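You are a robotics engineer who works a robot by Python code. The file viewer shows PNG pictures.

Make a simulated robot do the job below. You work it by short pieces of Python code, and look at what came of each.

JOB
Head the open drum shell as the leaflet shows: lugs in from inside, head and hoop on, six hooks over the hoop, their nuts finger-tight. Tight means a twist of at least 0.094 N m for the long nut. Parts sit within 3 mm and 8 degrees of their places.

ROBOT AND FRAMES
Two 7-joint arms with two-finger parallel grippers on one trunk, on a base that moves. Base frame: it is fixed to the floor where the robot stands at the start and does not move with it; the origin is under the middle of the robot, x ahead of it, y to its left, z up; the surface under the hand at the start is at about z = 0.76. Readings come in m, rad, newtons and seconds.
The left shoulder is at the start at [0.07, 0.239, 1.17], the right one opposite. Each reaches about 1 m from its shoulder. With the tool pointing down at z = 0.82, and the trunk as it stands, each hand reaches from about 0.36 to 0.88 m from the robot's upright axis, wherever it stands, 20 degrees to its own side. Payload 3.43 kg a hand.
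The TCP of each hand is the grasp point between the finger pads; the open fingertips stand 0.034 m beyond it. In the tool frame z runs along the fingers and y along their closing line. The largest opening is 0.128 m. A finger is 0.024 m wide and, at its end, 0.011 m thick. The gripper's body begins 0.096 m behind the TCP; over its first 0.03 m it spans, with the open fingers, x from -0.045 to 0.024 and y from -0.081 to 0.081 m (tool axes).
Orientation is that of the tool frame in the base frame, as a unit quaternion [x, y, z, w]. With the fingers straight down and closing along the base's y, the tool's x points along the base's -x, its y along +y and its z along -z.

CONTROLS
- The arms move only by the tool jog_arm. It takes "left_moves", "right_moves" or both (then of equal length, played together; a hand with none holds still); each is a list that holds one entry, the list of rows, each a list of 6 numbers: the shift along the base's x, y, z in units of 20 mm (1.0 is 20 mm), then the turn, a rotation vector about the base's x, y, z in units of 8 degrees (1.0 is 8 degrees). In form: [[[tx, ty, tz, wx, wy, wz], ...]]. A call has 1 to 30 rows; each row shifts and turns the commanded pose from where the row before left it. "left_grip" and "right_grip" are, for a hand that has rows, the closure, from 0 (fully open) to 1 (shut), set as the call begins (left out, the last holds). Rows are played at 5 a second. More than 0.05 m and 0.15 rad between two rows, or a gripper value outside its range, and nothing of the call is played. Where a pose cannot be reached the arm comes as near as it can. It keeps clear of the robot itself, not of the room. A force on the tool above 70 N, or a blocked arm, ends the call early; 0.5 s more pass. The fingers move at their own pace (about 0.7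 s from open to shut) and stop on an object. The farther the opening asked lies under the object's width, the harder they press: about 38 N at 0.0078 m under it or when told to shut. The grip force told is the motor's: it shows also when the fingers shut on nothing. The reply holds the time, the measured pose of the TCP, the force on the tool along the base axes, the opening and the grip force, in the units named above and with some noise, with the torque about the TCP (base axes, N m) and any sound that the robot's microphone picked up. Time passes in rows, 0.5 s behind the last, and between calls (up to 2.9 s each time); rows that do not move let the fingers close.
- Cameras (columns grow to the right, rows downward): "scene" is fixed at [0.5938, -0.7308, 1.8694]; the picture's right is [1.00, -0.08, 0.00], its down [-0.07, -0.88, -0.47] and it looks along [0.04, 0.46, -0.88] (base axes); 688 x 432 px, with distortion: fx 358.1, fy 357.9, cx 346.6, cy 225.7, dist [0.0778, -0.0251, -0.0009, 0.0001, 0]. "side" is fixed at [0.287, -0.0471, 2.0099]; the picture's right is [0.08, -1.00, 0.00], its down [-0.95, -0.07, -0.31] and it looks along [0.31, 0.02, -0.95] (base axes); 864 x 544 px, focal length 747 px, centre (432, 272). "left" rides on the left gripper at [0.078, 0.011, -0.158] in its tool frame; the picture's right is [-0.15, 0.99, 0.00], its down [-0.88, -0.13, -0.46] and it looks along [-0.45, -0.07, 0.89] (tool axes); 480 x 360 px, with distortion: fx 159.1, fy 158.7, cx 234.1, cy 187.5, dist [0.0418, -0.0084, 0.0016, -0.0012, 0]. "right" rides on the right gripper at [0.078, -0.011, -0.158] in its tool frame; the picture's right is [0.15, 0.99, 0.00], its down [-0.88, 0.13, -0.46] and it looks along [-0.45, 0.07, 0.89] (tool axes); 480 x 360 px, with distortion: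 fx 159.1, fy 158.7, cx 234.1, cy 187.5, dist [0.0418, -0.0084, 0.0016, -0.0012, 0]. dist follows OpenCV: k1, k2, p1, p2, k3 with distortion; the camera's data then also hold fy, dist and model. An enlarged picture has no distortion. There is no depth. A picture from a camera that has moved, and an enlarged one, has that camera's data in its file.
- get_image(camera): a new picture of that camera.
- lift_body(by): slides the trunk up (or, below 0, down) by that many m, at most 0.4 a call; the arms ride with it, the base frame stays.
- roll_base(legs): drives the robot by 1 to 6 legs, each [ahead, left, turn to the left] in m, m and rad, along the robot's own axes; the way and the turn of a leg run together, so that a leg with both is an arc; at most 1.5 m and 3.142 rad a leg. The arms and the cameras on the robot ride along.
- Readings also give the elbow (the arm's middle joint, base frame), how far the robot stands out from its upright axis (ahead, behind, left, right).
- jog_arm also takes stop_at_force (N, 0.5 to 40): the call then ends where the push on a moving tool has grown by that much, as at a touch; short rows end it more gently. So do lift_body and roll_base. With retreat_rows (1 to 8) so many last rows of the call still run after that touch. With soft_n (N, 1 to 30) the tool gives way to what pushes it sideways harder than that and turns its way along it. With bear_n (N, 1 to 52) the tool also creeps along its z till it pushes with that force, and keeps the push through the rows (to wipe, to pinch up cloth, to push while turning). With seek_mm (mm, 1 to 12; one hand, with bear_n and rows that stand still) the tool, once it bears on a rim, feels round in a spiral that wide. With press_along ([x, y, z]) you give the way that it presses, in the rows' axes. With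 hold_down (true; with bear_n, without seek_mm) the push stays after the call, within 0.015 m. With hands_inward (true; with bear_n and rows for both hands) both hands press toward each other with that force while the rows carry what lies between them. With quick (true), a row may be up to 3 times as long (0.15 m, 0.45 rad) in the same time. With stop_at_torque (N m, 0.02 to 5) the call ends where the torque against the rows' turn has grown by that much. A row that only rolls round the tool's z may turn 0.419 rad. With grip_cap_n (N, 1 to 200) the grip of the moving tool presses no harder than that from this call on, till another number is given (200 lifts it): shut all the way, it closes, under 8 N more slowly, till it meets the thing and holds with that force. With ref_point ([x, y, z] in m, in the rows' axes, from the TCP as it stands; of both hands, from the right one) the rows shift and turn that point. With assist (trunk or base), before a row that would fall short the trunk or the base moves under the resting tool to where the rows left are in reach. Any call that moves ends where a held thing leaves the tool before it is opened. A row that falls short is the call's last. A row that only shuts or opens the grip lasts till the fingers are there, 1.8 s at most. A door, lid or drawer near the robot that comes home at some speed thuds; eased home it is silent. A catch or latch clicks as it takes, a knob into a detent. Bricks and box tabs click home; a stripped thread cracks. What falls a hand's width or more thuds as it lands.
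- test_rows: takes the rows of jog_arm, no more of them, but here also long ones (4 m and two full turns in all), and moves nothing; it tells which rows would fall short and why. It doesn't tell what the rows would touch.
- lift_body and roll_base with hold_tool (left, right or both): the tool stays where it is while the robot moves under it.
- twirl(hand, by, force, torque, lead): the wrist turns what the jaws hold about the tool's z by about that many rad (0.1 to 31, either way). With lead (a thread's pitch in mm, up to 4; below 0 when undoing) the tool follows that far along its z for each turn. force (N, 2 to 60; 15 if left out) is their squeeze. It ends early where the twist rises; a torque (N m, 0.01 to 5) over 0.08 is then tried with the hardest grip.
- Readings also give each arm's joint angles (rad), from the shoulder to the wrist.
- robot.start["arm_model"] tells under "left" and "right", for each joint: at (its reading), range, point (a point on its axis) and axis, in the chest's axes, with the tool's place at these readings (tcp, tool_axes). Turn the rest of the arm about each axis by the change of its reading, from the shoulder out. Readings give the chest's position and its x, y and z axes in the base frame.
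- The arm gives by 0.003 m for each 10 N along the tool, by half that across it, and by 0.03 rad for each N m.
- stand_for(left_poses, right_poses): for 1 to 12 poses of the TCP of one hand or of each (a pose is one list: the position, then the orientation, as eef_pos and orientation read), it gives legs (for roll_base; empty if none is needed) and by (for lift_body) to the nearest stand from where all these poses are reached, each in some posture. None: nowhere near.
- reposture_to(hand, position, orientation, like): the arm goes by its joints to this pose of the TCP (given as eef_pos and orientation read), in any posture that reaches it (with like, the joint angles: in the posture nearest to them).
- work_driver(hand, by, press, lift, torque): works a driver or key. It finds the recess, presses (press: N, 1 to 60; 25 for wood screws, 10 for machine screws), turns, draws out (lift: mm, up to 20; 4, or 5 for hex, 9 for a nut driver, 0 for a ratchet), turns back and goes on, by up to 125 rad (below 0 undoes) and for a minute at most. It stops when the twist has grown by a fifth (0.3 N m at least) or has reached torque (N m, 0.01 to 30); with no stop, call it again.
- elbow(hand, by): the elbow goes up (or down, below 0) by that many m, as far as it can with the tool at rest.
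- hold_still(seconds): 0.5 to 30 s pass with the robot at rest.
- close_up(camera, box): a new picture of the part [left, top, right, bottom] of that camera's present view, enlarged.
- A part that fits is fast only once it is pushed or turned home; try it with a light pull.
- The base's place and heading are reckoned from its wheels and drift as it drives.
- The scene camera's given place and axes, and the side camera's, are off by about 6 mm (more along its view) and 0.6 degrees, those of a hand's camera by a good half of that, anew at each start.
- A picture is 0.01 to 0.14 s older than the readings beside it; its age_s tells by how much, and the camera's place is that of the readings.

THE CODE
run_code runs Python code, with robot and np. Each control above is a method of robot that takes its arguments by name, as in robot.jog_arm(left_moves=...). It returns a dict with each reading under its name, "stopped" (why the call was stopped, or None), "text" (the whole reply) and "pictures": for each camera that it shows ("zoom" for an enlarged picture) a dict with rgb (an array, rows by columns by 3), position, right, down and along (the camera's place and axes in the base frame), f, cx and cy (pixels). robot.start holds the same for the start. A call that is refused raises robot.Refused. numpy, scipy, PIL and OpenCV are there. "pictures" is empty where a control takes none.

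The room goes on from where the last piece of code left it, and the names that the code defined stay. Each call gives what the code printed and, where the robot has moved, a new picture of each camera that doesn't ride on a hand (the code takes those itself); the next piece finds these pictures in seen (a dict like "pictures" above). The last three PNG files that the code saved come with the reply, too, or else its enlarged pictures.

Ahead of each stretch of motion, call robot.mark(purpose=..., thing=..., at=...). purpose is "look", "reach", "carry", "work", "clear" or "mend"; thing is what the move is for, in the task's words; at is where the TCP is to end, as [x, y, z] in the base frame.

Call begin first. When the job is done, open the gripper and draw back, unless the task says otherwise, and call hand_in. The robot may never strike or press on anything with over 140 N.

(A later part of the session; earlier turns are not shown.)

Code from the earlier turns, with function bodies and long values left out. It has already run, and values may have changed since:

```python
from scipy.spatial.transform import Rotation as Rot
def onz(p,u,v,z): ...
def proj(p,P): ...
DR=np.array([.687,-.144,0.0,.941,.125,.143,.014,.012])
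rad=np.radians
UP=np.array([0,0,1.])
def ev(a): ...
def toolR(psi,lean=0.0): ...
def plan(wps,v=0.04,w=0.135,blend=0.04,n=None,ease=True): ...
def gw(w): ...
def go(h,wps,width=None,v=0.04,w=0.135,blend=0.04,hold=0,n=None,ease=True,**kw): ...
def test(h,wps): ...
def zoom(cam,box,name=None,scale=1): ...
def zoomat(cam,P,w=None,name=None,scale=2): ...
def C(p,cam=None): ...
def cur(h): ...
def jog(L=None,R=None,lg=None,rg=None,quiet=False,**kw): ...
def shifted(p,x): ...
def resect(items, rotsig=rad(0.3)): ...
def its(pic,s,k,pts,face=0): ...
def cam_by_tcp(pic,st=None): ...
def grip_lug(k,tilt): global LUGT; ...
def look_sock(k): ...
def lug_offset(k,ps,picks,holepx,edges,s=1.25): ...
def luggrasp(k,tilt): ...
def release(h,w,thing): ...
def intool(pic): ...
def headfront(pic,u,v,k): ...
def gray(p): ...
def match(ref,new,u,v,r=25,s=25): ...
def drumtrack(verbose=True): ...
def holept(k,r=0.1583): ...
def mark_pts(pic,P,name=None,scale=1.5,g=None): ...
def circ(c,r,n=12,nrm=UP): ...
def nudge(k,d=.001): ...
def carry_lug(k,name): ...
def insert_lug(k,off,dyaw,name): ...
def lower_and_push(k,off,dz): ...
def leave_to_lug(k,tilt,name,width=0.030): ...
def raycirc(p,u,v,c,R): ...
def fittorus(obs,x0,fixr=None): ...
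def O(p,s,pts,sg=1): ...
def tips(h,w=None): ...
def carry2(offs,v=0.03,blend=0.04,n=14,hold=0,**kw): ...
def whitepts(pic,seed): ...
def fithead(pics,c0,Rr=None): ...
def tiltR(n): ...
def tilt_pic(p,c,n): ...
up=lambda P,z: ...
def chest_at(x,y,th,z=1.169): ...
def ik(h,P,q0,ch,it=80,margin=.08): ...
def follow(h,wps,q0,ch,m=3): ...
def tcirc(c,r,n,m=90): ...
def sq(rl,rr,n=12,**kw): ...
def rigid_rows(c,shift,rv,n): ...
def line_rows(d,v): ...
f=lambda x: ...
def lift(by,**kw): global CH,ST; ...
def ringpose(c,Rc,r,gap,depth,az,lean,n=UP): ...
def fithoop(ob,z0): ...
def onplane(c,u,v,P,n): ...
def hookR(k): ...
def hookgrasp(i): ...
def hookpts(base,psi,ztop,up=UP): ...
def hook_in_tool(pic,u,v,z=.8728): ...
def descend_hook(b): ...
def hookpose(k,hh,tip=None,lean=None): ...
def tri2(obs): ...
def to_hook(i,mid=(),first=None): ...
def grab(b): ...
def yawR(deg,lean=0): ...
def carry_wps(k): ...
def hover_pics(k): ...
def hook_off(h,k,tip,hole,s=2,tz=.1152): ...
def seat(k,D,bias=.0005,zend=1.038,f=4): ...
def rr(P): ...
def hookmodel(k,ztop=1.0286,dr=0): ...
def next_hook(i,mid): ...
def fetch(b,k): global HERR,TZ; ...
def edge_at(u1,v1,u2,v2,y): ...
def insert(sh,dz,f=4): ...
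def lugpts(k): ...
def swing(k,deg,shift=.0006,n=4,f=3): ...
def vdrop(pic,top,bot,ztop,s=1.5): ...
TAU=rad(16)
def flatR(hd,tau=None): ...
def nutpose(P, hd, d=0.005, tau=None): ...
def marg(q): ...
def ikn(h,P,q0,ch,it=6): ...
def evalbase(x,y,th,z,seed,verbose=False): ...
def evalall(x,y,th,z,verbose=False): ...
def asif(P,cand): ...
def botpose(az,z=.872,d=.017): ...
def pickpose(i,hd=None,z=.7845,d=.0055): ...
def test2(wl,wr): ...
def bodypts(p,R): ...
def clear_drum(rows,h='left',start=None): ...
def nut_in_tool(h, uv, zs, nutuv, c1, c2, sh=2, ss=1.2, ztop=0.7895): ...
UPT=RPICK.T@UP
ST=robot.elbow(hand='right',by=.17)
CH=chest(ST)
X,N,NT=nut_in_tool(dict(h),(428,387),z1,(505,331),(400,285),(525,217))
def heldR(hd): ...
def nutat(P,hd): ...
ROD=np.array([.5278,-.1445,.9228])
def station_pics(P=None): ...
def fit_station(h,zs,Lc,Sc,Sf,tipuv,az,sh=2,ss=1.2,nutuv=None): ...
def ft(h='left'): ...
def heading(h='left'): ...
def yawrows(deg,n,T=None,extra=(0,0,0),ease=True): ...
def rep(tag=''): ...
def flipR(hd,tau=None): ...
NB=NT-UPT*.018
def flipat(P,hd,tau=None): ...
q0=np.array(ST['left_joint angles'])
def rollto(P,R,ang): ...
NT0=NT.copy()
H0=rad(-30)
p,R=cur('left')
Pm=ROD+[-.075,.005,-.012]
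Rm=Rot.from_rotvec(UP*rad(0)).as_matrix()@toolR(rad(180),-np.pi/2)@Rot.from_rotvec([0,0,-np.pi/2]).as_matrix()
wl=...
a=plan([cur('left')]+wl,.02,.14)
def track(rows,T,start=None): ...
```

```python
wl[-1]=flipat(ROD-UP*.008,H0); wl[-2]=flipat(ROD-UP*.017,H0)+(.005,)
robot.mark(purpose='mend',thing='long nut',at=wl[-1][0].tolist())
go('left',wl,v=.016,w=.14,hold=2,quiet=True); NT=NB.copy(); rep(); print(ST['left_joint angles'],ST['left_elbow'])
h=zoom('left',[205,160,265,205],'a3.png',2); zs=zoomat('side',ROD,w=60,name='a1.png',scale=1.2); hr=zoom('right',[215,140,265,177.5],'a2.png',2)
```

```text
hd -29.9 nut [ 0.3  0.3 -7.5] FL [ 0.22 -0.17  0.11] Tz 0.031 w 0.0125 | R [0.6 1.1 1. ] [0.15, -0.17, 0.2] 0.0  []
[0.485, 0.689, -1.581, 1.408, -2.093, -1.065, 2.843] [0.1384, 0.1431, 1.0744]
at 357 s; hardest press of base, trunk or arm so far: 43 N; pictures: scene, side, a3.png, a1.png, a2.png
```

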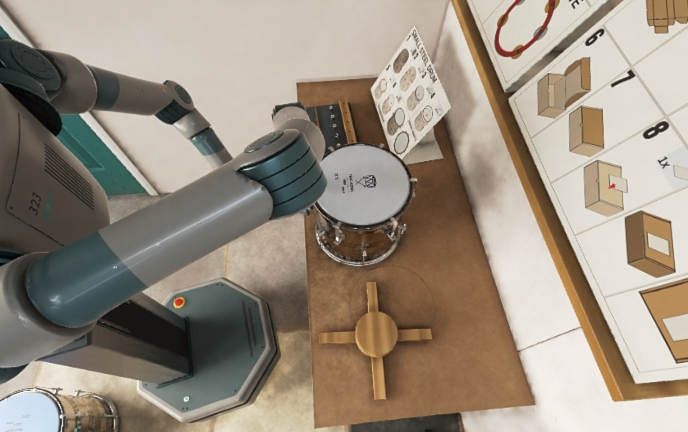

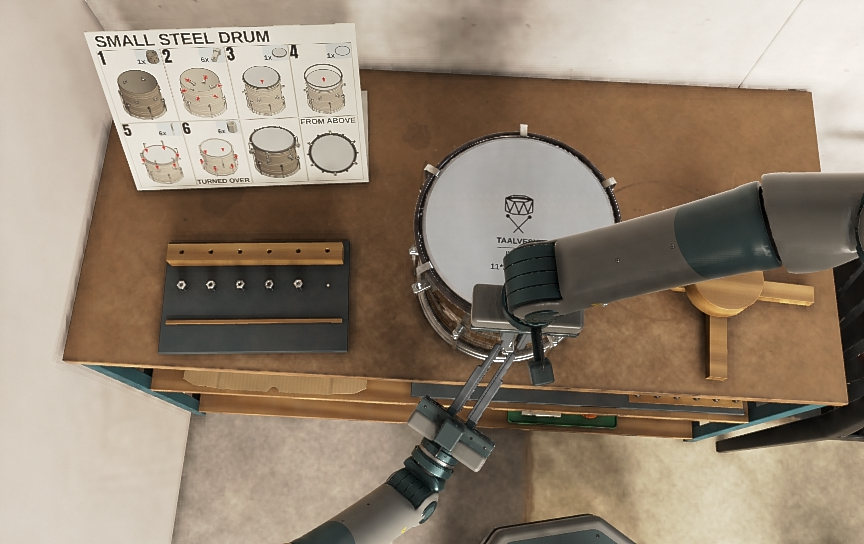

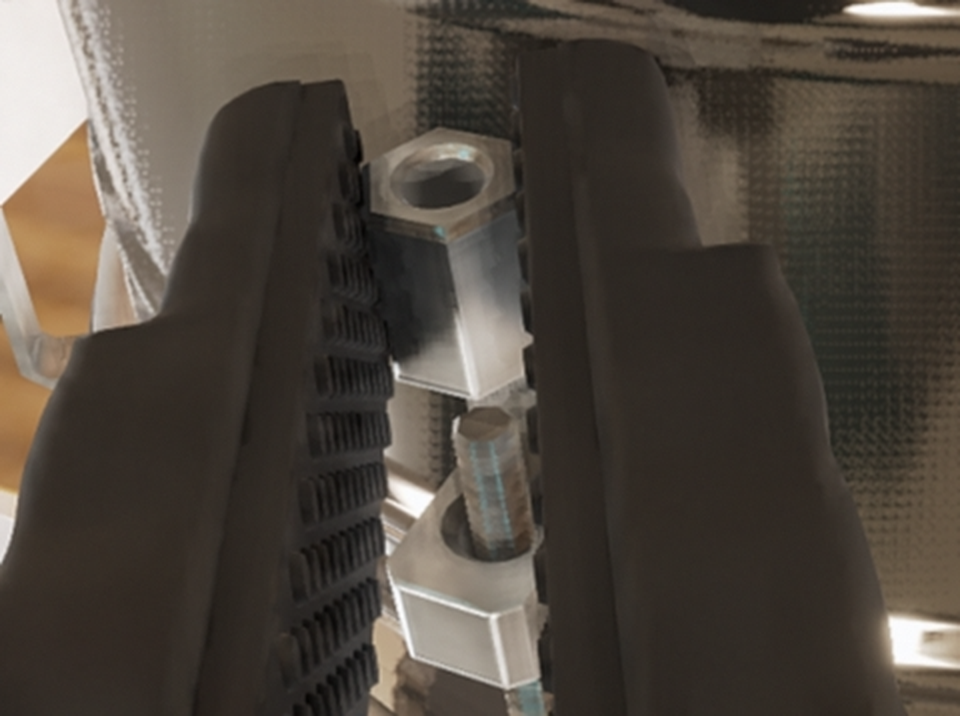

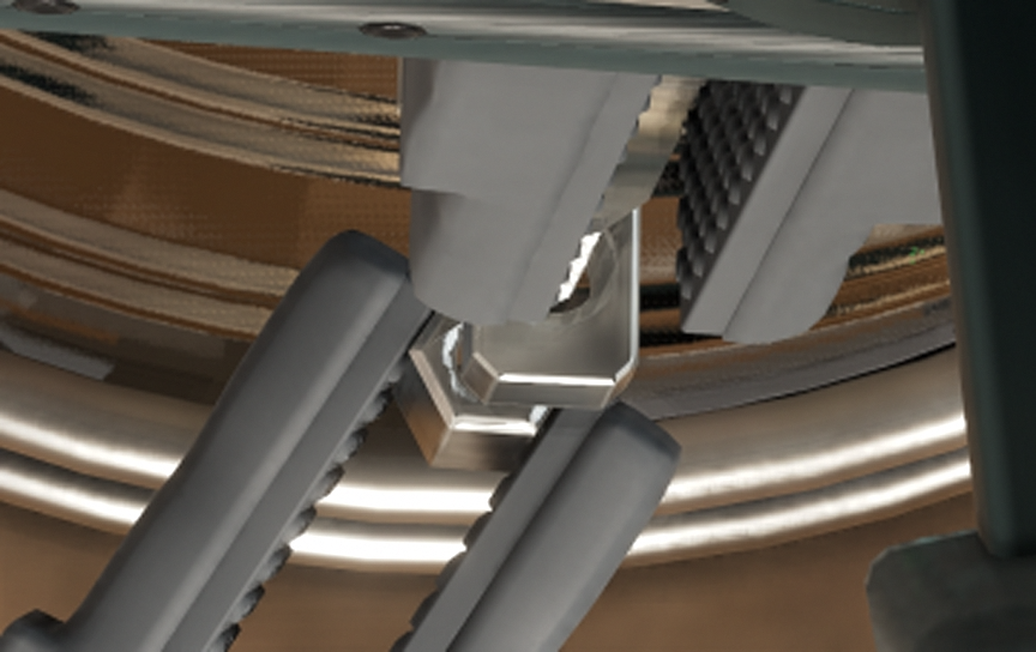

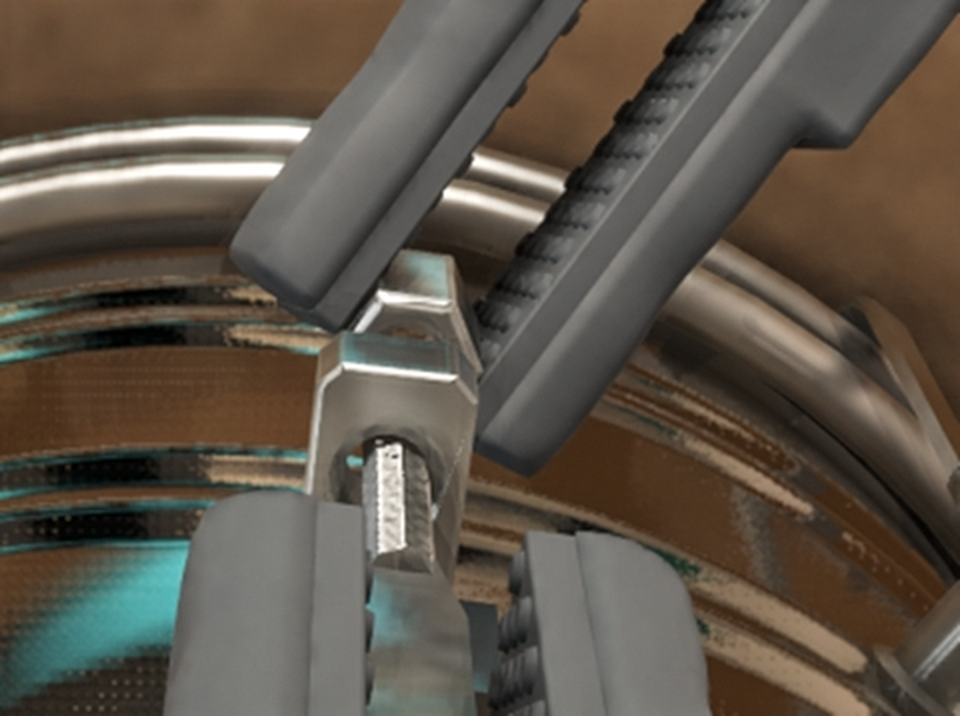

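```python
R=cur('left')[1]; UT=-UPT; fw=np.cross(UT,[0,1,0]); fw=fw*np.sign(fw[2])
print(proj(intool(h),np.array([NT0,NT-fw*.0075]))*2)
Sf=[(NT-fw*.0075-UT*.0008,(451,427)),(NT-fw*.0075-UT*.0175,(431,466))]
X,TIPW,D=fit_station(h,zs,[(506,688),(413,655)],[(499,375),(615,380)],Sf,(484,423),np.pi+DR[2])
```

```text
[[441.3137 179.37  ]
 [477.1158 410.526 ]]
hole [ 0.5284 -0.1459  0.9457] tcp err [-0.0008  0.0005 -0.0018] res [ 0.23 -0.2  -0.16  0.2  -0.09  0.04  0.03 -0.08] 
rod tip [ 0.5289 -0.1451  0.9237] tip-nut [ 0.0017 -0.0014  0.0103]
at 357 s; hardest press of base, trunk or arm so far: 43 N; pictures: none, as the robot has not moved
```

```python
ROD=TIPW.copy()
p=cur('left')[0]; robot.mark(purpose='carry',thing='long nut',at=(p+[.0017,-.0014,.018]).tolist())
rows=[[.001,-.0009,.003],[.0005,-.0005,.003],[0,0,.002]]+[[0,0,.0015]]*7+[[0,0,0]]*2
jog(L=np.c_[np.array(rows)/.02,np.zeros((len(rows),3))],stop_at_force=3.5,quiet=True); print(cur('left')[0]-p); rep()
h=zoom('left',[205,160,265,205],'a3.png',2)
```

```text
[-0.0001 -0.0023  0.0178]
 hd -29.9 nut [-1.  -1.4  9.3] FL [-0.41  1.3  -0.94] Tz -0.006 w 0.0125 | R [0.9 0.7 1. ] [0.51, -0.75, 0.1] 0.0  []
at 359 s; hardest press of base, trunk or arm so far: 43 N; pictures: scene, side, a3.png
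```

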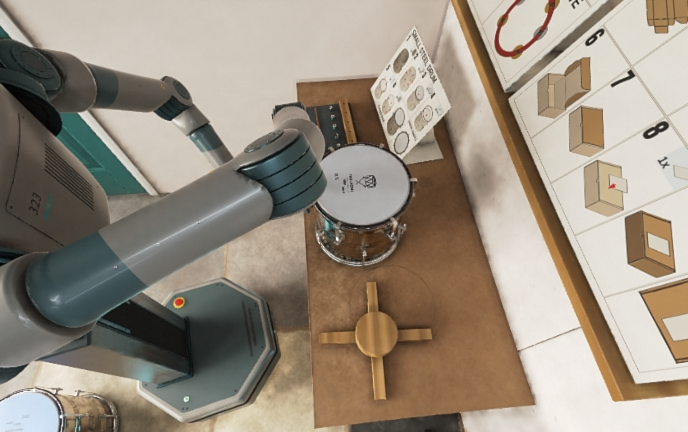

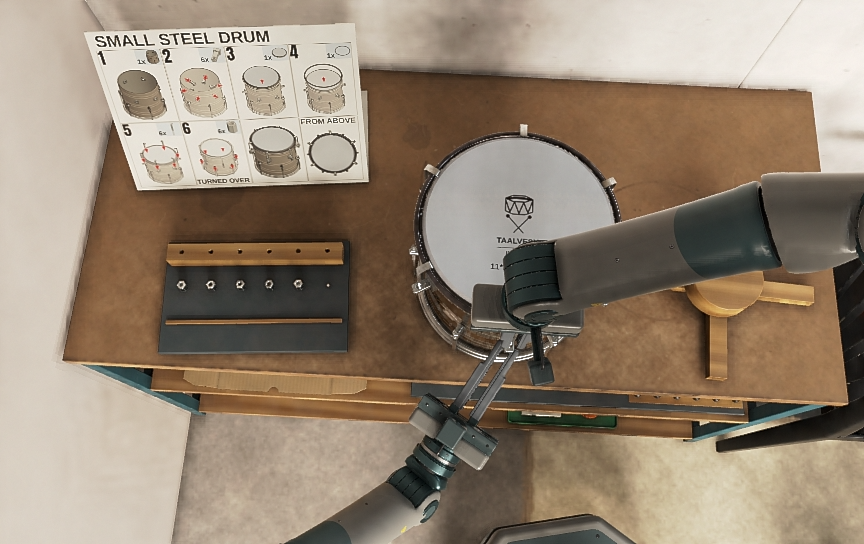

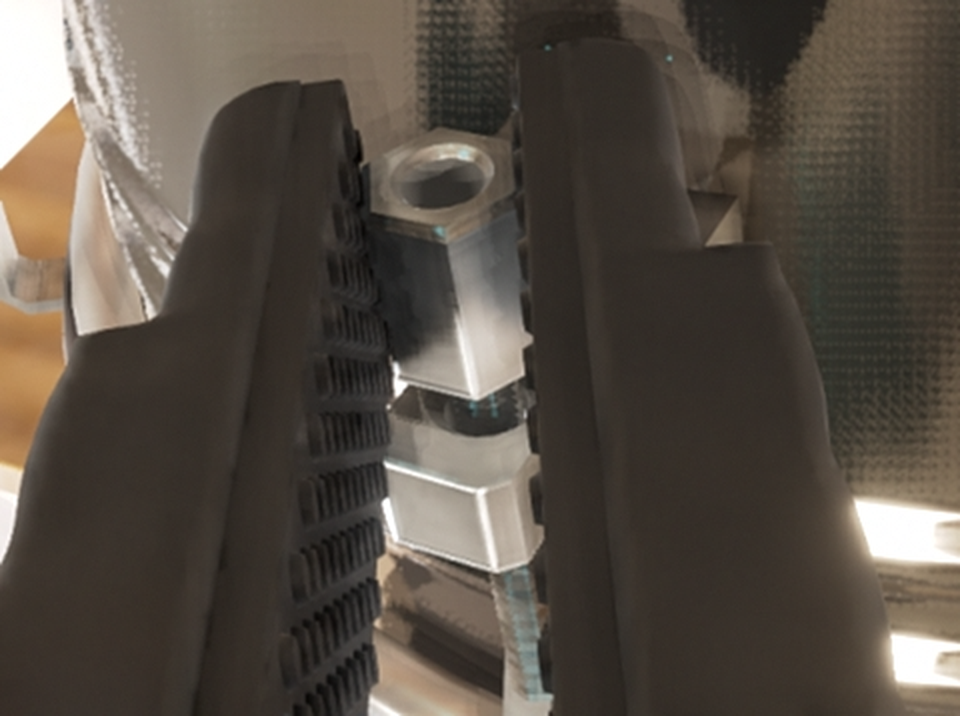

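```python
p=cur('left')[0]
rows=[[0,.0004,.001]]+[[0,0,.001]]*5+[[0,0,0]]*2
jog(L=np.c_[np.array(rows)/.02,np.zeros((len(rows),3))],stop_at_force=3.5,quiet=True); print(cur('left')[0]-p); rep()
h=zoom('left',[205,160,265,205],'a3.png',2)
```

```text
[-0.0001  0.0021  0.0031]
 hd -30.0 nut [-1.1  0.7 12.5] FL [-0.5  0.9 -0.2] Tz 0.015 w 0.0125 | R [-0.5  1.8  1.6] [0.5, -0.6, -0.1] -0.03 stopped in row 6 (left hand): the force on the tool changed by as much as was asked; the commanded pose now lies on the row's line, as far along as the tool got []
at 361 s; hardest press of base, trunk or arm so far: 43 N; pictures: scene, side, a3.png
```

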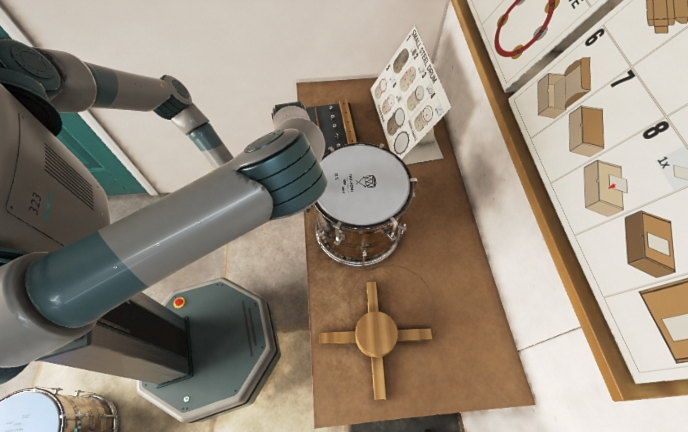

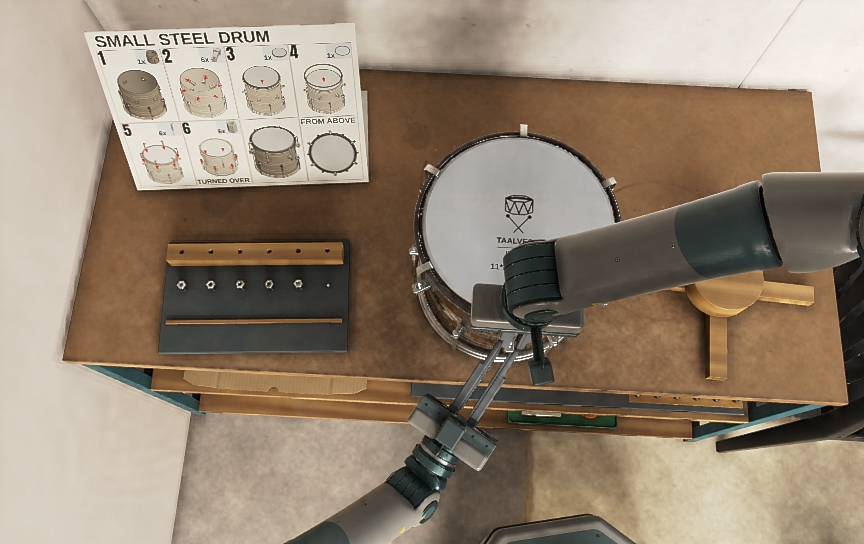

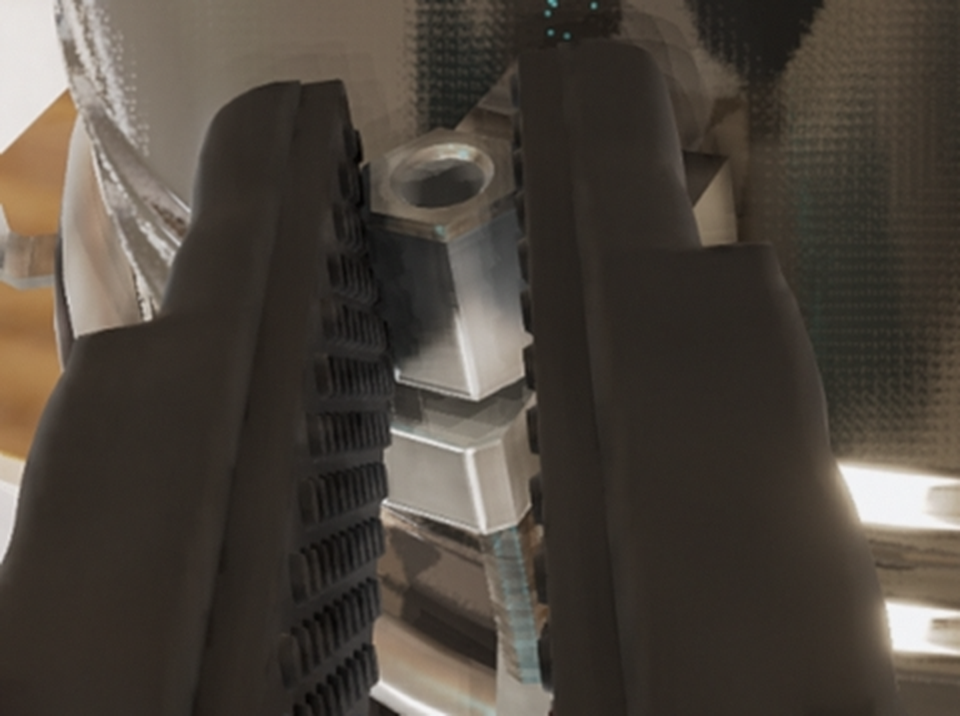

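```python
robot.mark(purpose='work',thing='long nut',at=flipat(ROD+UP*.011,rad(50))[0].tolist())
jog(L=np.r_[np.zeros((2,6)),yawrows(80,14),np.zeros((2,6))],bear_n=3,press_along=[0,0,1],quiet=True); rep()
h=zoom('left',[205,160,265,205],'a2.png',2)
jog(L=np.r_[np.tile([0,0,-.0008/.02,0,0,0],(4,1)),np.zeros((3,6))],stop_at_force=9,quiet=True); rep('pull')
h=zoom('left',[205,160,265,205],'a3.png',2)
```

```text
hd 50.0 nut [-0.8 -0.3 13. ] FL [ 0.38  2.41 -2.85] Tz 0.025 w 0.0125 | R [1.1 1.2 2.9] [-0.68, -2.75, 2.24] 0.02  []
pull hd 50.3 nut [-2.  -0.4 12.9] FL [-2.29  3.15  0.84] Tz -0.028 w 0.0125 | R [ 0.3 -0.3  1.3] [0.46, -3.26, 0.12] 0.0  []
at 366 s; hardest press of base, trunk or arm so far: 43 N; pictures: scene, side, a2.png, a3.png
```

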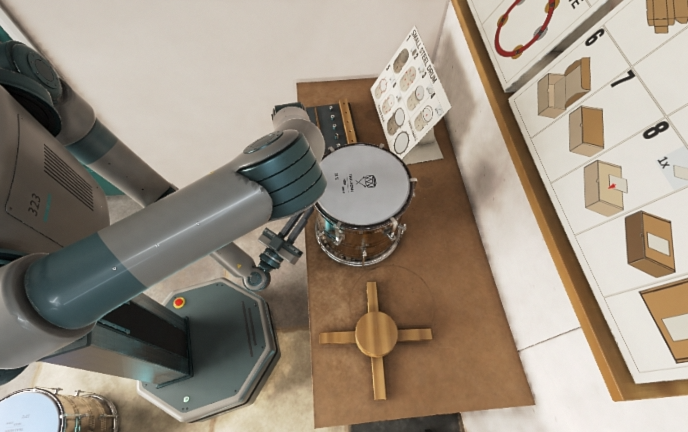

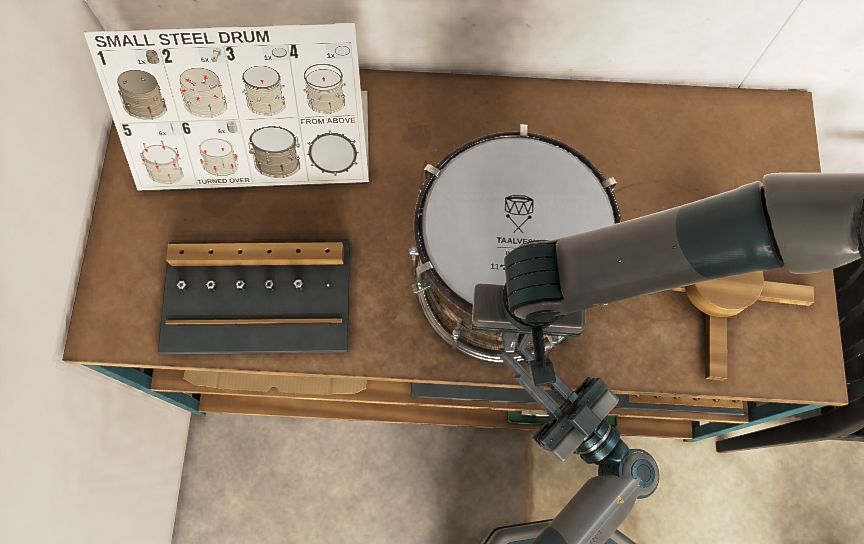

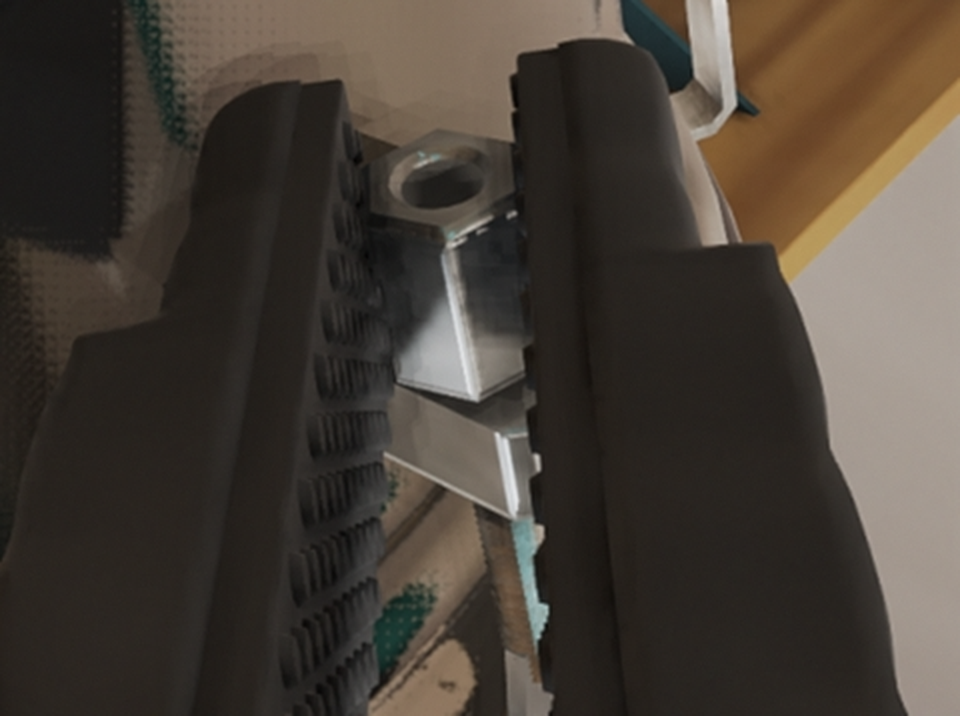

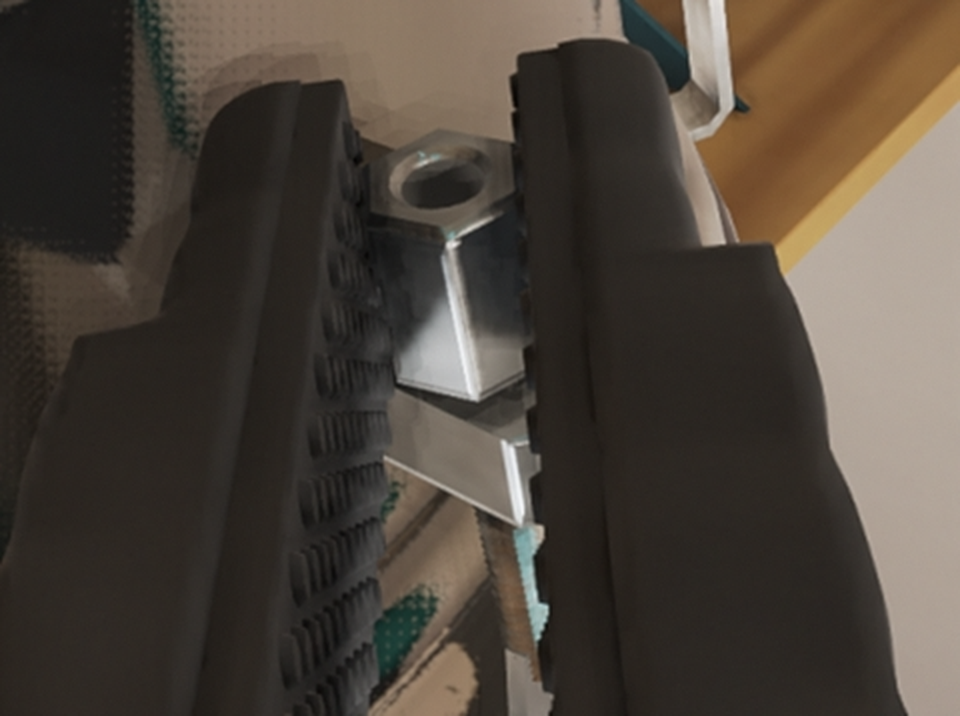

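```python
jog(L=np.r_[np.tile([-.0002/.02,.0003/.02,-.0007/.02,0,0,0],(3,1)),np.zeros((3,6))],stop_at_force=9,quiet=True); rep('pull')
h=zoom('left',[205,160,265,205],'a3.png',2)
```

```text
pull hd 50.2 nut [ 0.4  0.5 12.2] FL [-0.97  2.44  3.9 ] Tz -0.025 w 0.0125 | R [ 0.4 -0.5  0.4] [0.84, -2.63, -3.07] -0.02  []
at 368 s; hardest press of base, trunk or arm so far: 43 N; pictures: scene, side, a3.png
```

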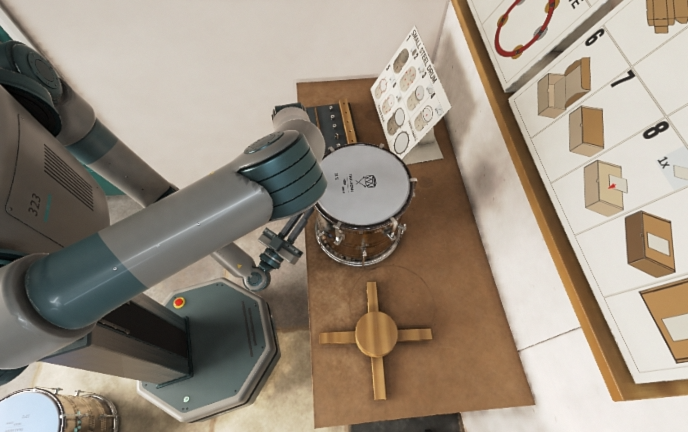

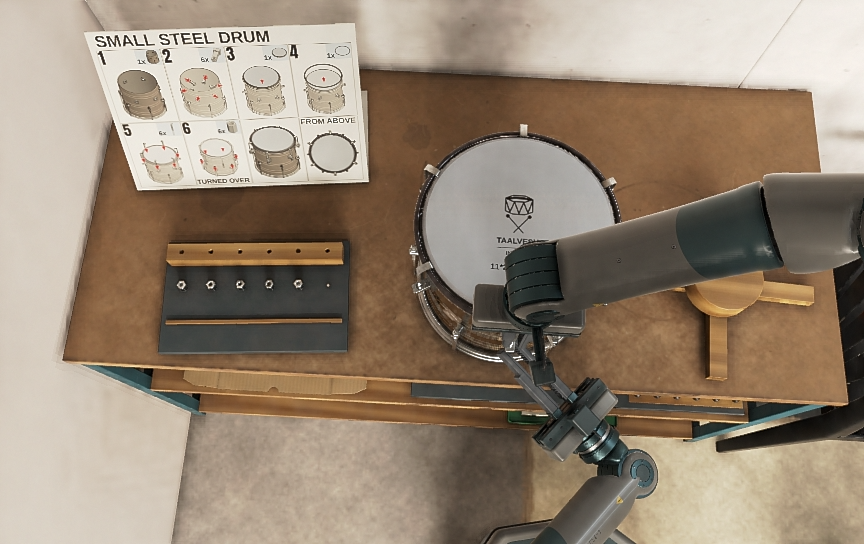

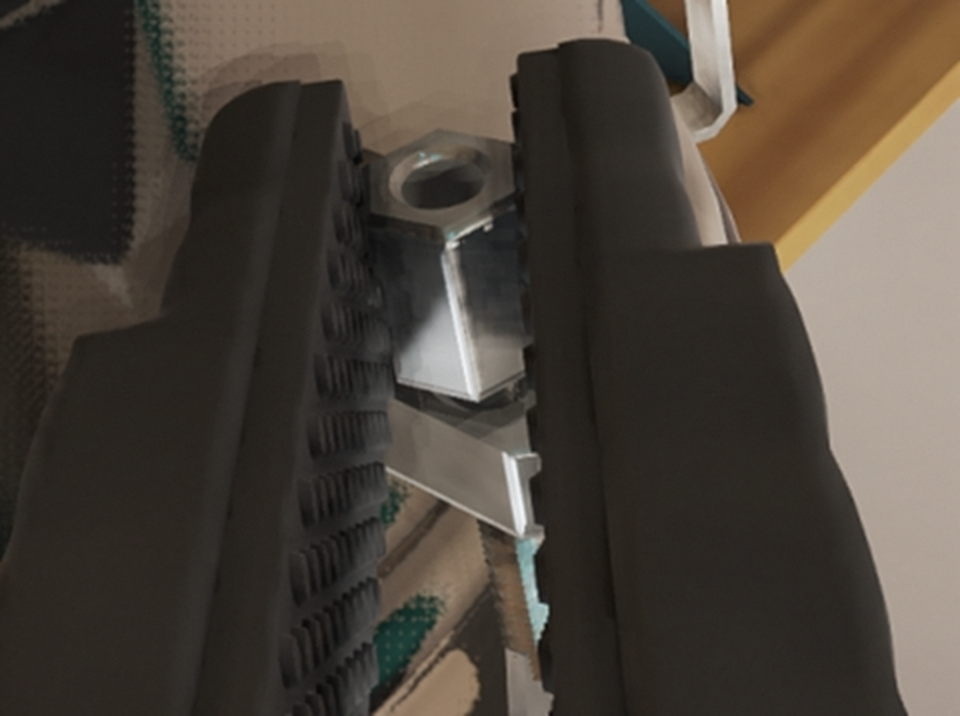

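```python
AX=ROD.copy(); AX[2]=.0
def strokepose(hd,z,tau,d=.006,ax=None):
    ax=AX if ax is None else ax
    R=flipR(rad(hd),rad(tau)); return np.array([ax[0],ax[1],z])-R[:,2]*(.034-d),R
for tau in(8,0,-8):
    seq=[strokepose(a,.918,tau) for a in(50,25,0,-25,-45,-55,-62,-40,-10,20,45,55,62,68)]
    print(tau,test('left',seq))
    w,out=follow('left',seq,ST['left_joint angles'],CH,m=4)
    for i in(2,5,6,11,12): print('  ',out[i][0].round(2),round(out[i][1],4))
```

```text
8 left hand would fall short: row 6, 7, 8 (row 6: joint 3, 7 at its end (1 is at the shoulder); short by 0.003 m and 0.07 rad; another posture of the arm reaches the last pose; with assist the robot looks for a place from which the rows are in reach)
   [ 0.19  0.58 -1.22  1.71 -1.59 -1.    2.07] 0.0
   [ 1.11  0.62 -2.49  1.46 -1.86 -1.27  2.92] 0.0353
   [ 1.13  0.62 -2.49  1.47 -1.93 -1.24  2.92] 0.0608
   [ 0.33  0.06 -1.27  1.3  -1.29 -1.93  1.75] 0.0003
   [ 0.3  -0.03 -1.12  1.19 -1.38 -1.93  1.75] 0.0
0 left hand would fall short: row 7, 8 (row 7: joint 3, 7 at its end (1 is at the shoulder); short by 0.006 m and 0.157 rad; another posture of the arm reaches the last pose; with assist the robot looks for a place from which the rows are in reach)
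   [ 0.14  0.6  -1.13  1.83 -1.37 -0.89  1.86] 0.0
   [ 1.18  0.66 -2.49  1.56 -1.85 -1.09  2.92] 0.027
   [ 1.2   0.66 -2.49  1.56 -1.92 -1.06  2.92] 0.0526
   [ 0.34  0.09 -1.25  1.43 -1.18 -1.93  1.68] 0.0
   [ 0.3  -0.01 -1.12  1.33 -1.27 -1.93  1.67] 0.0
-8 left hand would fall short: row 13 (row 13: the arm would meet the robot's body; short by 0.003 m and 0.122 rad; the last pose is in reach with the trunk moved by -0.05 m; with assist the robot looks for a place from which the rows are in reach)
   [ 0.1   0.61 -1.04  1.94 -1.1  -0.83  1.59] 0.0
   [ 1.26  0.71 -2.49  1.64 -1.83 -0.9   2.92] 0.0191
   [ 1.27  0.7  -2.49  1.64 -1.9  -0.88  2.92] 0.0445
   [ 0.33  0.1  -1.22  1.55 -1.07 -1.93  1.62] 0.0
   [ 0.3   0.   -1.09  1.45 -1.16 -1.93  1.61] 0.0
at 368 s; hardest press of base, trunk or arm so far: 43 N; pictures: scene, side
```

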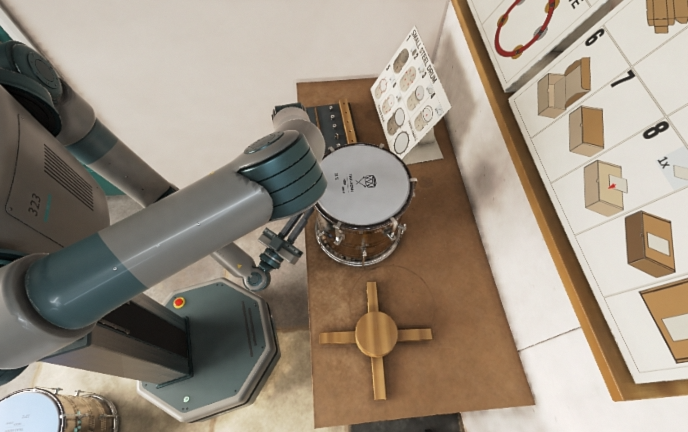

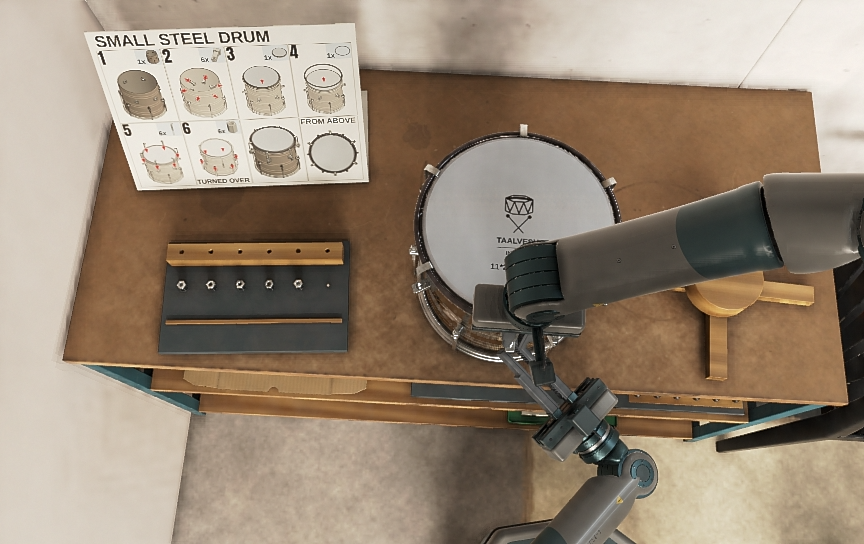

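```python
jog(L=np.r_[np.tile([0,.0002/.02,-.0007/.02,0,0,0],(3,1)),np.zeros((3,6))],stop_at_force=9,quiet=True); rep('pull')
h=zoom('left',[205,160,265,205],'a3.png',2)
```

```text
pull hd 50.3 nut [ 0.5  0.6 12.1] FL [-1.76  2.02  9.35] Tz -0.035 w 0.0125 | R [ 0.3 -0.5  0.3] [1.28, -1.67, -3.8] 0.0  []
at 369 s; hardest press of base, trunk or arm so far: 43 N; pictures: scene, side, a3.png
```

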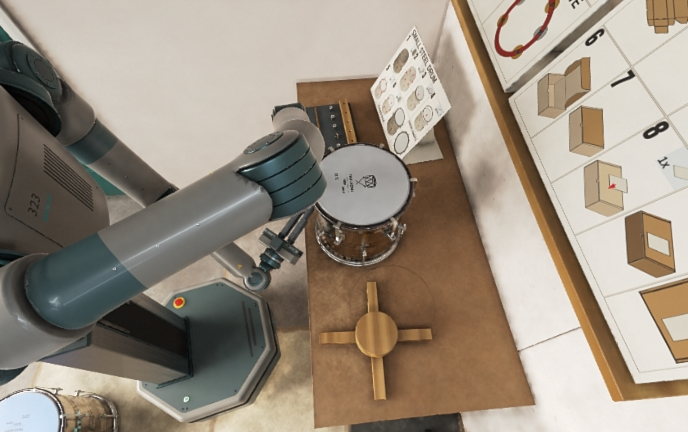

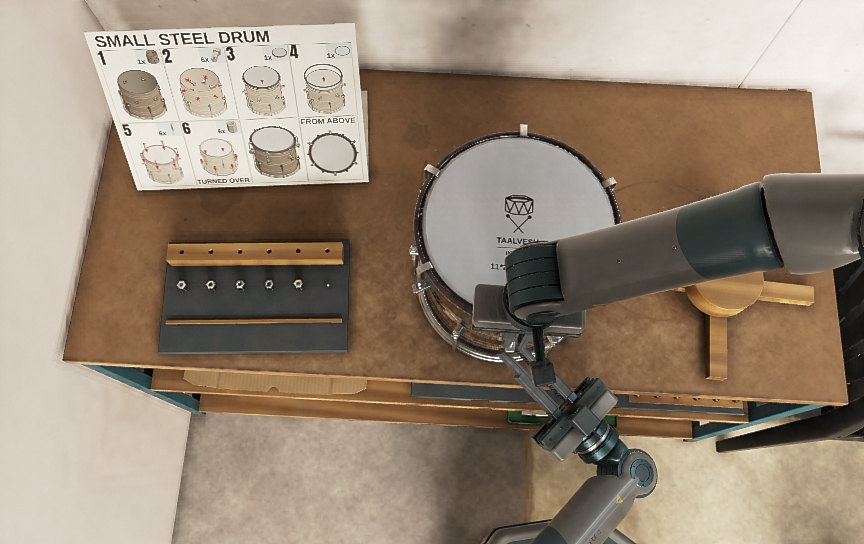

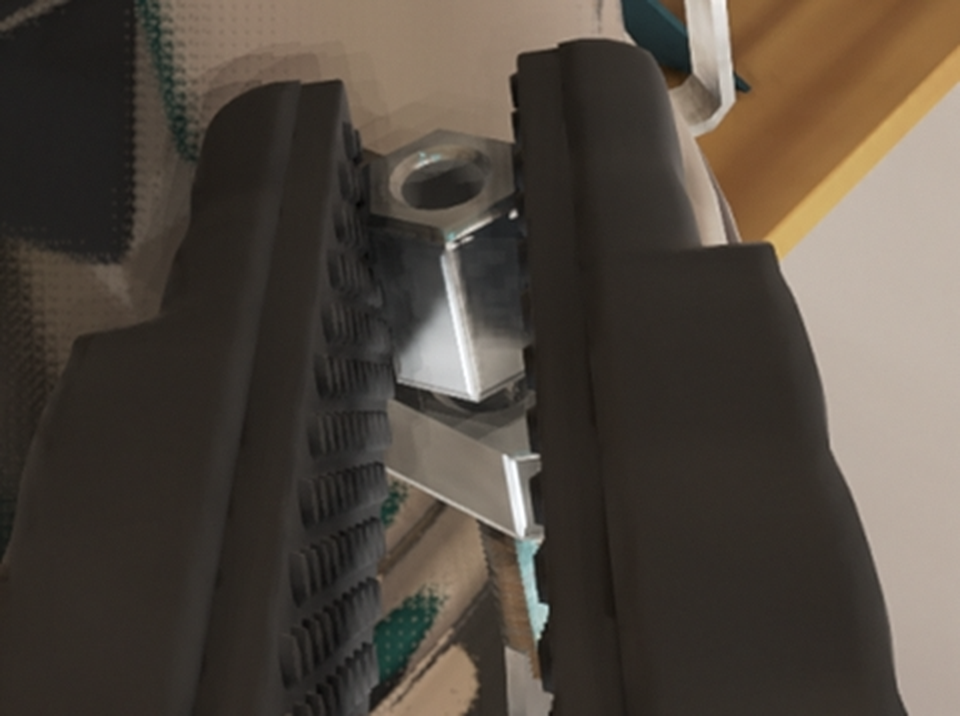

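```python
robot.mark(purpose='work',thing='long nut',at=cur('left')[0].tolist())
jog(L=np.zeros((2,6)),lg=gw(.023),R=[[0,0,-.001/.02,0,0,0],[0,0,-.001/.02,0,0,0]],quiet=True); rep()
h=zoom('left',[205,160,265,205],'a3.png',2); zs=zoomat('side',ROD,w=60,name='a1.png',scale=1.2)
def uppose(hd,z=.915,tau=5,d=.007,ax=None):
    ax=AX if ax is None else ax
    return nutpose([ax[0],ax[1],z],rad(hd),d,rad(tau))
Pm=ROD+[-.07,0,-.012]
Rm=toolR(rad(180),-np.pi/2)@Rot.from_rotvec([0,0,-np.pi/2]).as_matrix()
p,R=cur('left')
wl=[(p-R[:,2]*.025,R,.01),(Pm,Rm,.03),uppose(-62,d=-.022)+(.012,),uppose(-65)]
print(test('left',wl+[uppose(a) for a in(-45,-20,10,35,55,60,30,0,-30,-50,-65)]))
w,out=follow('left',wl+[uppose(a) for a in(-45,-20,10,35,55,30,0,-30,-50,-65)],ST['left_joint angles'],CH,m=8)
for q,e,el in out: print(q.round(2),round(e,4),el.round(2))
```

```text
hd 50.3 nut [-0.2  0.8 12.8] FL [-1.5  2.   0.6] Tz -0.039 w 0.0232 | R [ 1.5 -0.   0.3] [4.3, -2.5, 1.2] -0.06  []
every row is in reach
[ 0.14 -0.01 -1.01  1.21 -1.71 -1.7   1.83] 0.0 [ 0.12 -0.15  0.97]
[ 0.08  0.64 -1.16  1.87 -1.44 -0.95  0.32] 0.0 [0.02 0.1  1.03]
[ 0.84  0.87 -1.76  1.43 -2.78 -0.81  0.51] 0.0 [0.18 0.21 1.18]
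[ 0.89  0.8  -1.81  1.38 -2.78 -0.83  0.53] 0.0 [0.21 0.2  1.18]
[ 0.57  0.88 -1.45  1.64 -2.45 -0.48  0.11] 0.0 [0.12 0.2  1.14]
[-0.13  0.52 -0.53  1.84 -2.1  -0.04 -0.67] 0.0 [-0.03  0.05  1.01]
[-0.36 -0.23 -0.07  1.87 -2.47  0.06 -0.92] 0.0 [-0.06 -0.26  0.99]
[-0.3  -0.32 -0.26  1.72 -1.9  -0.58 -1.57] 0.0 [-0.02 -0.29  0.99]
[-0.11 -0.32 -0.42  1.49 -1.83 -1.16 -1.56] 0.0 [ 0.05 -0.28  0.98]
[-0.24 -0.07 -0.47  1.76 -1.6  -0.75 -1.68] 0.0 [-0.03 -0.2   0.97]
[-0.22  0.3  -0.5   1.89 -1.22 -0.34 -1.76] 0.0 [-0.05 -0.04  0.98]
[-0.12  0.5  -0.41  1.78 -1.1   0.29 -1.66] 0.0 [-0.02  0.05  1.  ]
[ 0.05  0.56 -0.42  1.58 -0.99  0.73 -1.71] 0.0 [0.03 0.09 1.02]
[ 0.22  0.56 -0.49  1.38 -0.94  1.05 -1.76] 0.0002 [0.09 0.1  1.03]
at 371 s; hardest press of base, trunk or arm so far: 43 N; pictures: scene, side, a3.png, a1.png
```

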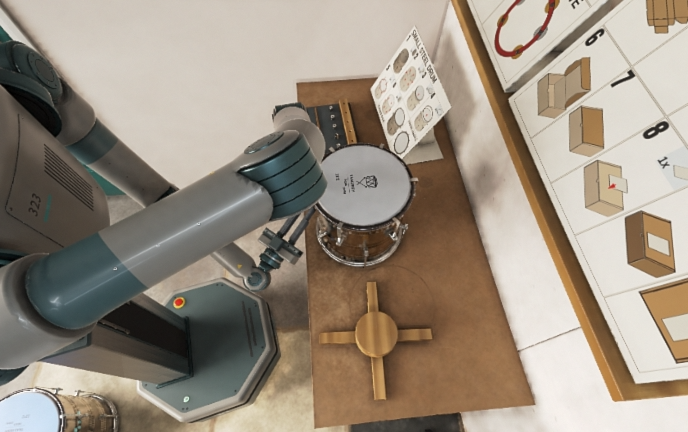

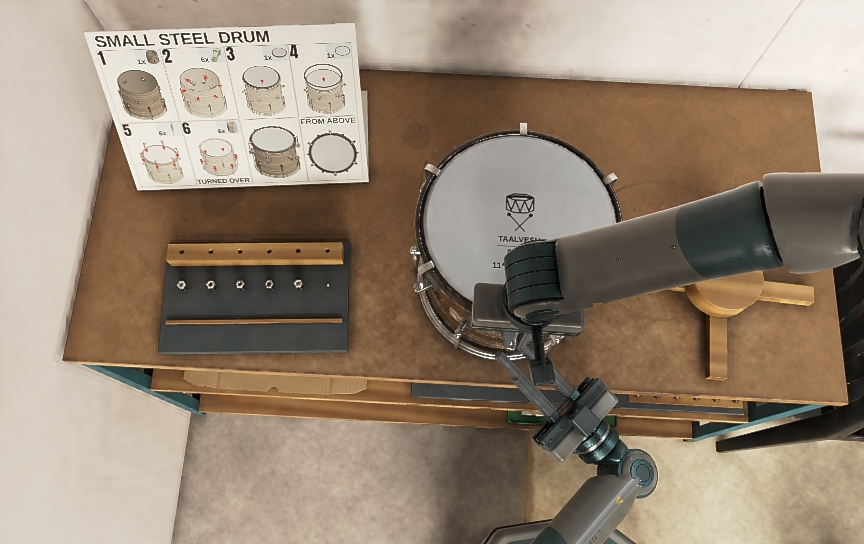

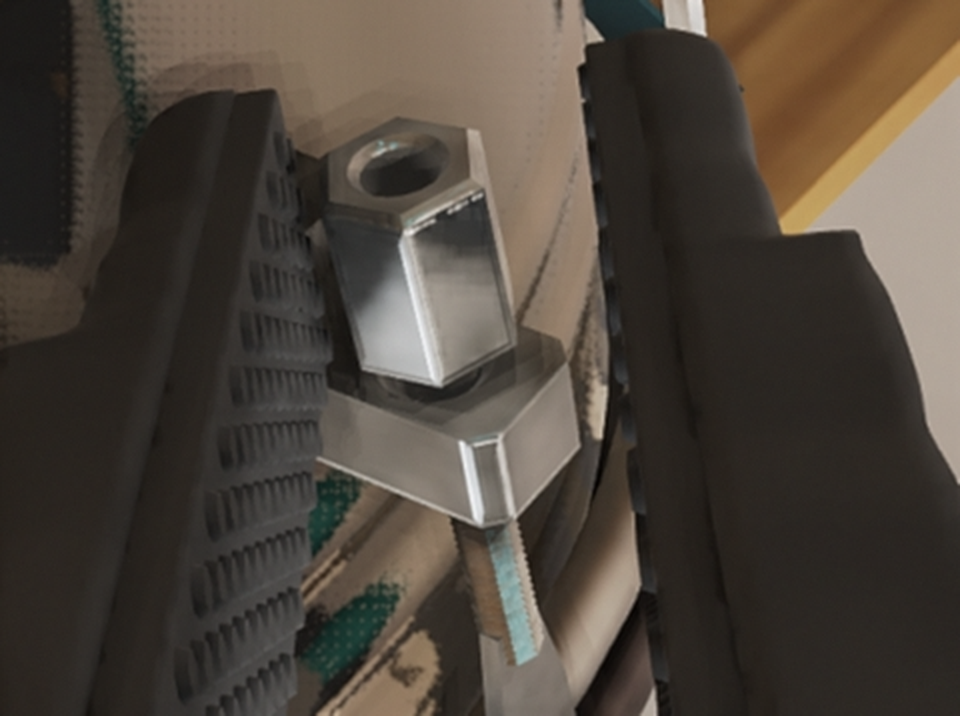

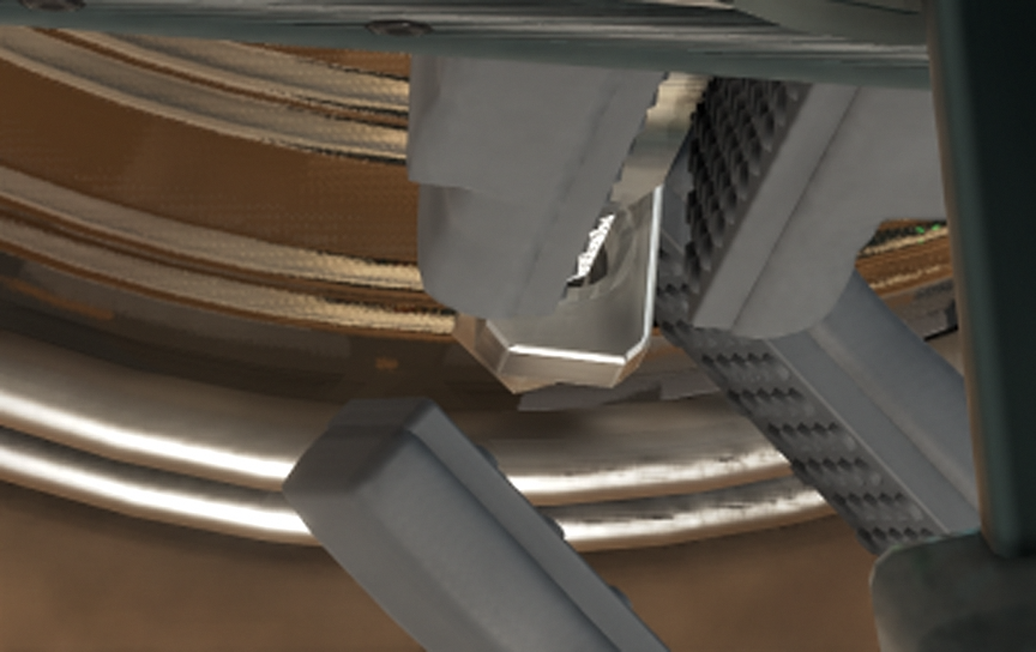

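```python
def lug_by_side(zs,Sc,az,ss=1.2):
    cs=[onz(C(zs),u/ss,v/ss,.9457) for u,v in Sc]; d=cs[1]-cs[0]; H=(cs[0]+cs[1])/2-ev(az)*.0097
    print('hole',H.round(4),'edge dir',np.degrees(np.arctan2(d[1],d[0])).round(1)); return H
H=lug_by_side(zs,[(512,349),(625,360)],np.pi+DR[2]); AX=H*[1,1,0]
def uppose(hd,z=.914,tau=14,d=.007,ax=None):
    ax=AX if ax is None else ax
    return nutpose([ax[0],ax[1],z],rad(hd),d,rad(tau))
p,R=cur('left'); Pm=AX+[-.066,0,.912]
Rm=Rot.from_rotvec(UP*rad(15)).as_matrix()@toolR(rad(180),-np.pi/2)@Rot.from_rotvec([0,0,-np.pi/2]).as_matrix()
wl=[(p+[-.016,-.012,-.008],R,.008),(Pm,Rm,.03),uppose(-9.7,d=-.022)+(.012,),uppose(-9.7)]
pr,Rr=cur('right'); wr=[(pr+[.001,-.0007,0],Rr)]
print(test('left',wl))
a=plan([cur('left')]+wl,.016,.14); b=np.zeros_like(a); b[2,:3]=np.array([.001,-.0007,0])/.02
print((track(a,[0,0,.034])[::2,:3]*1000).round(0).tolist())
robot.mark(purpose='reach',thing='long nut',at=wl[-1][0].tolist())
jog(L=np.r_[a,np.zeros((2,6))],R=np.r_[b,np.zeros((2,6))],quiet=True)
NT=np.array([0,0,.027]); ROD=AX+UP*.914; rep(); print(ST['left_joint angles'])
h=zoom('left',[205,140,265,185],'a3.png',2); zs=zoomat('side',ROD,w=60,name='a1.png',scale=1.2)
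```

```text
hole [ 0.5317 -0.1474  0.9457] edge dir -91.2
every row is in reach
[[-1.0, 1.0, -2.0], [-14.0, -6.0, -6.0], [-16.0, -5.0, -5.0], [-19.0, -3.0, -5.0], [-21.0, -1.0, -6.0], [-23.0, 1.0, -7.0], [-25.0, 3.0, -9.0], [-25.0, 4.0, -9.0], [-25.0, 4.0, -7.0], [-24.0, 3.0, -6.0], [-22.0, 2.0, -5.0], [-20.0, 1.0, -5.0], [-18.0, -0.0, -6.0], [-7.0, -1.0, -7.0], [9.0, -3.0, -11.0]]
 hd -9.3 nut [-2.3  0.2 -4.6] FL [ 0.3   0.45 -0.13] Tz -0.013 w 0.0238 | R [ 1.6 -0.   0.1] [2.18, -2.36, 1.17] 0.0  []
[0.363, 0.754, -1.351, 1.988, -0.925, -0.85, -1.487]
at 378 s; hardest press of base, trunk or arm so far: 43 N; pictures: scene, side, a3.png, a1.png
```

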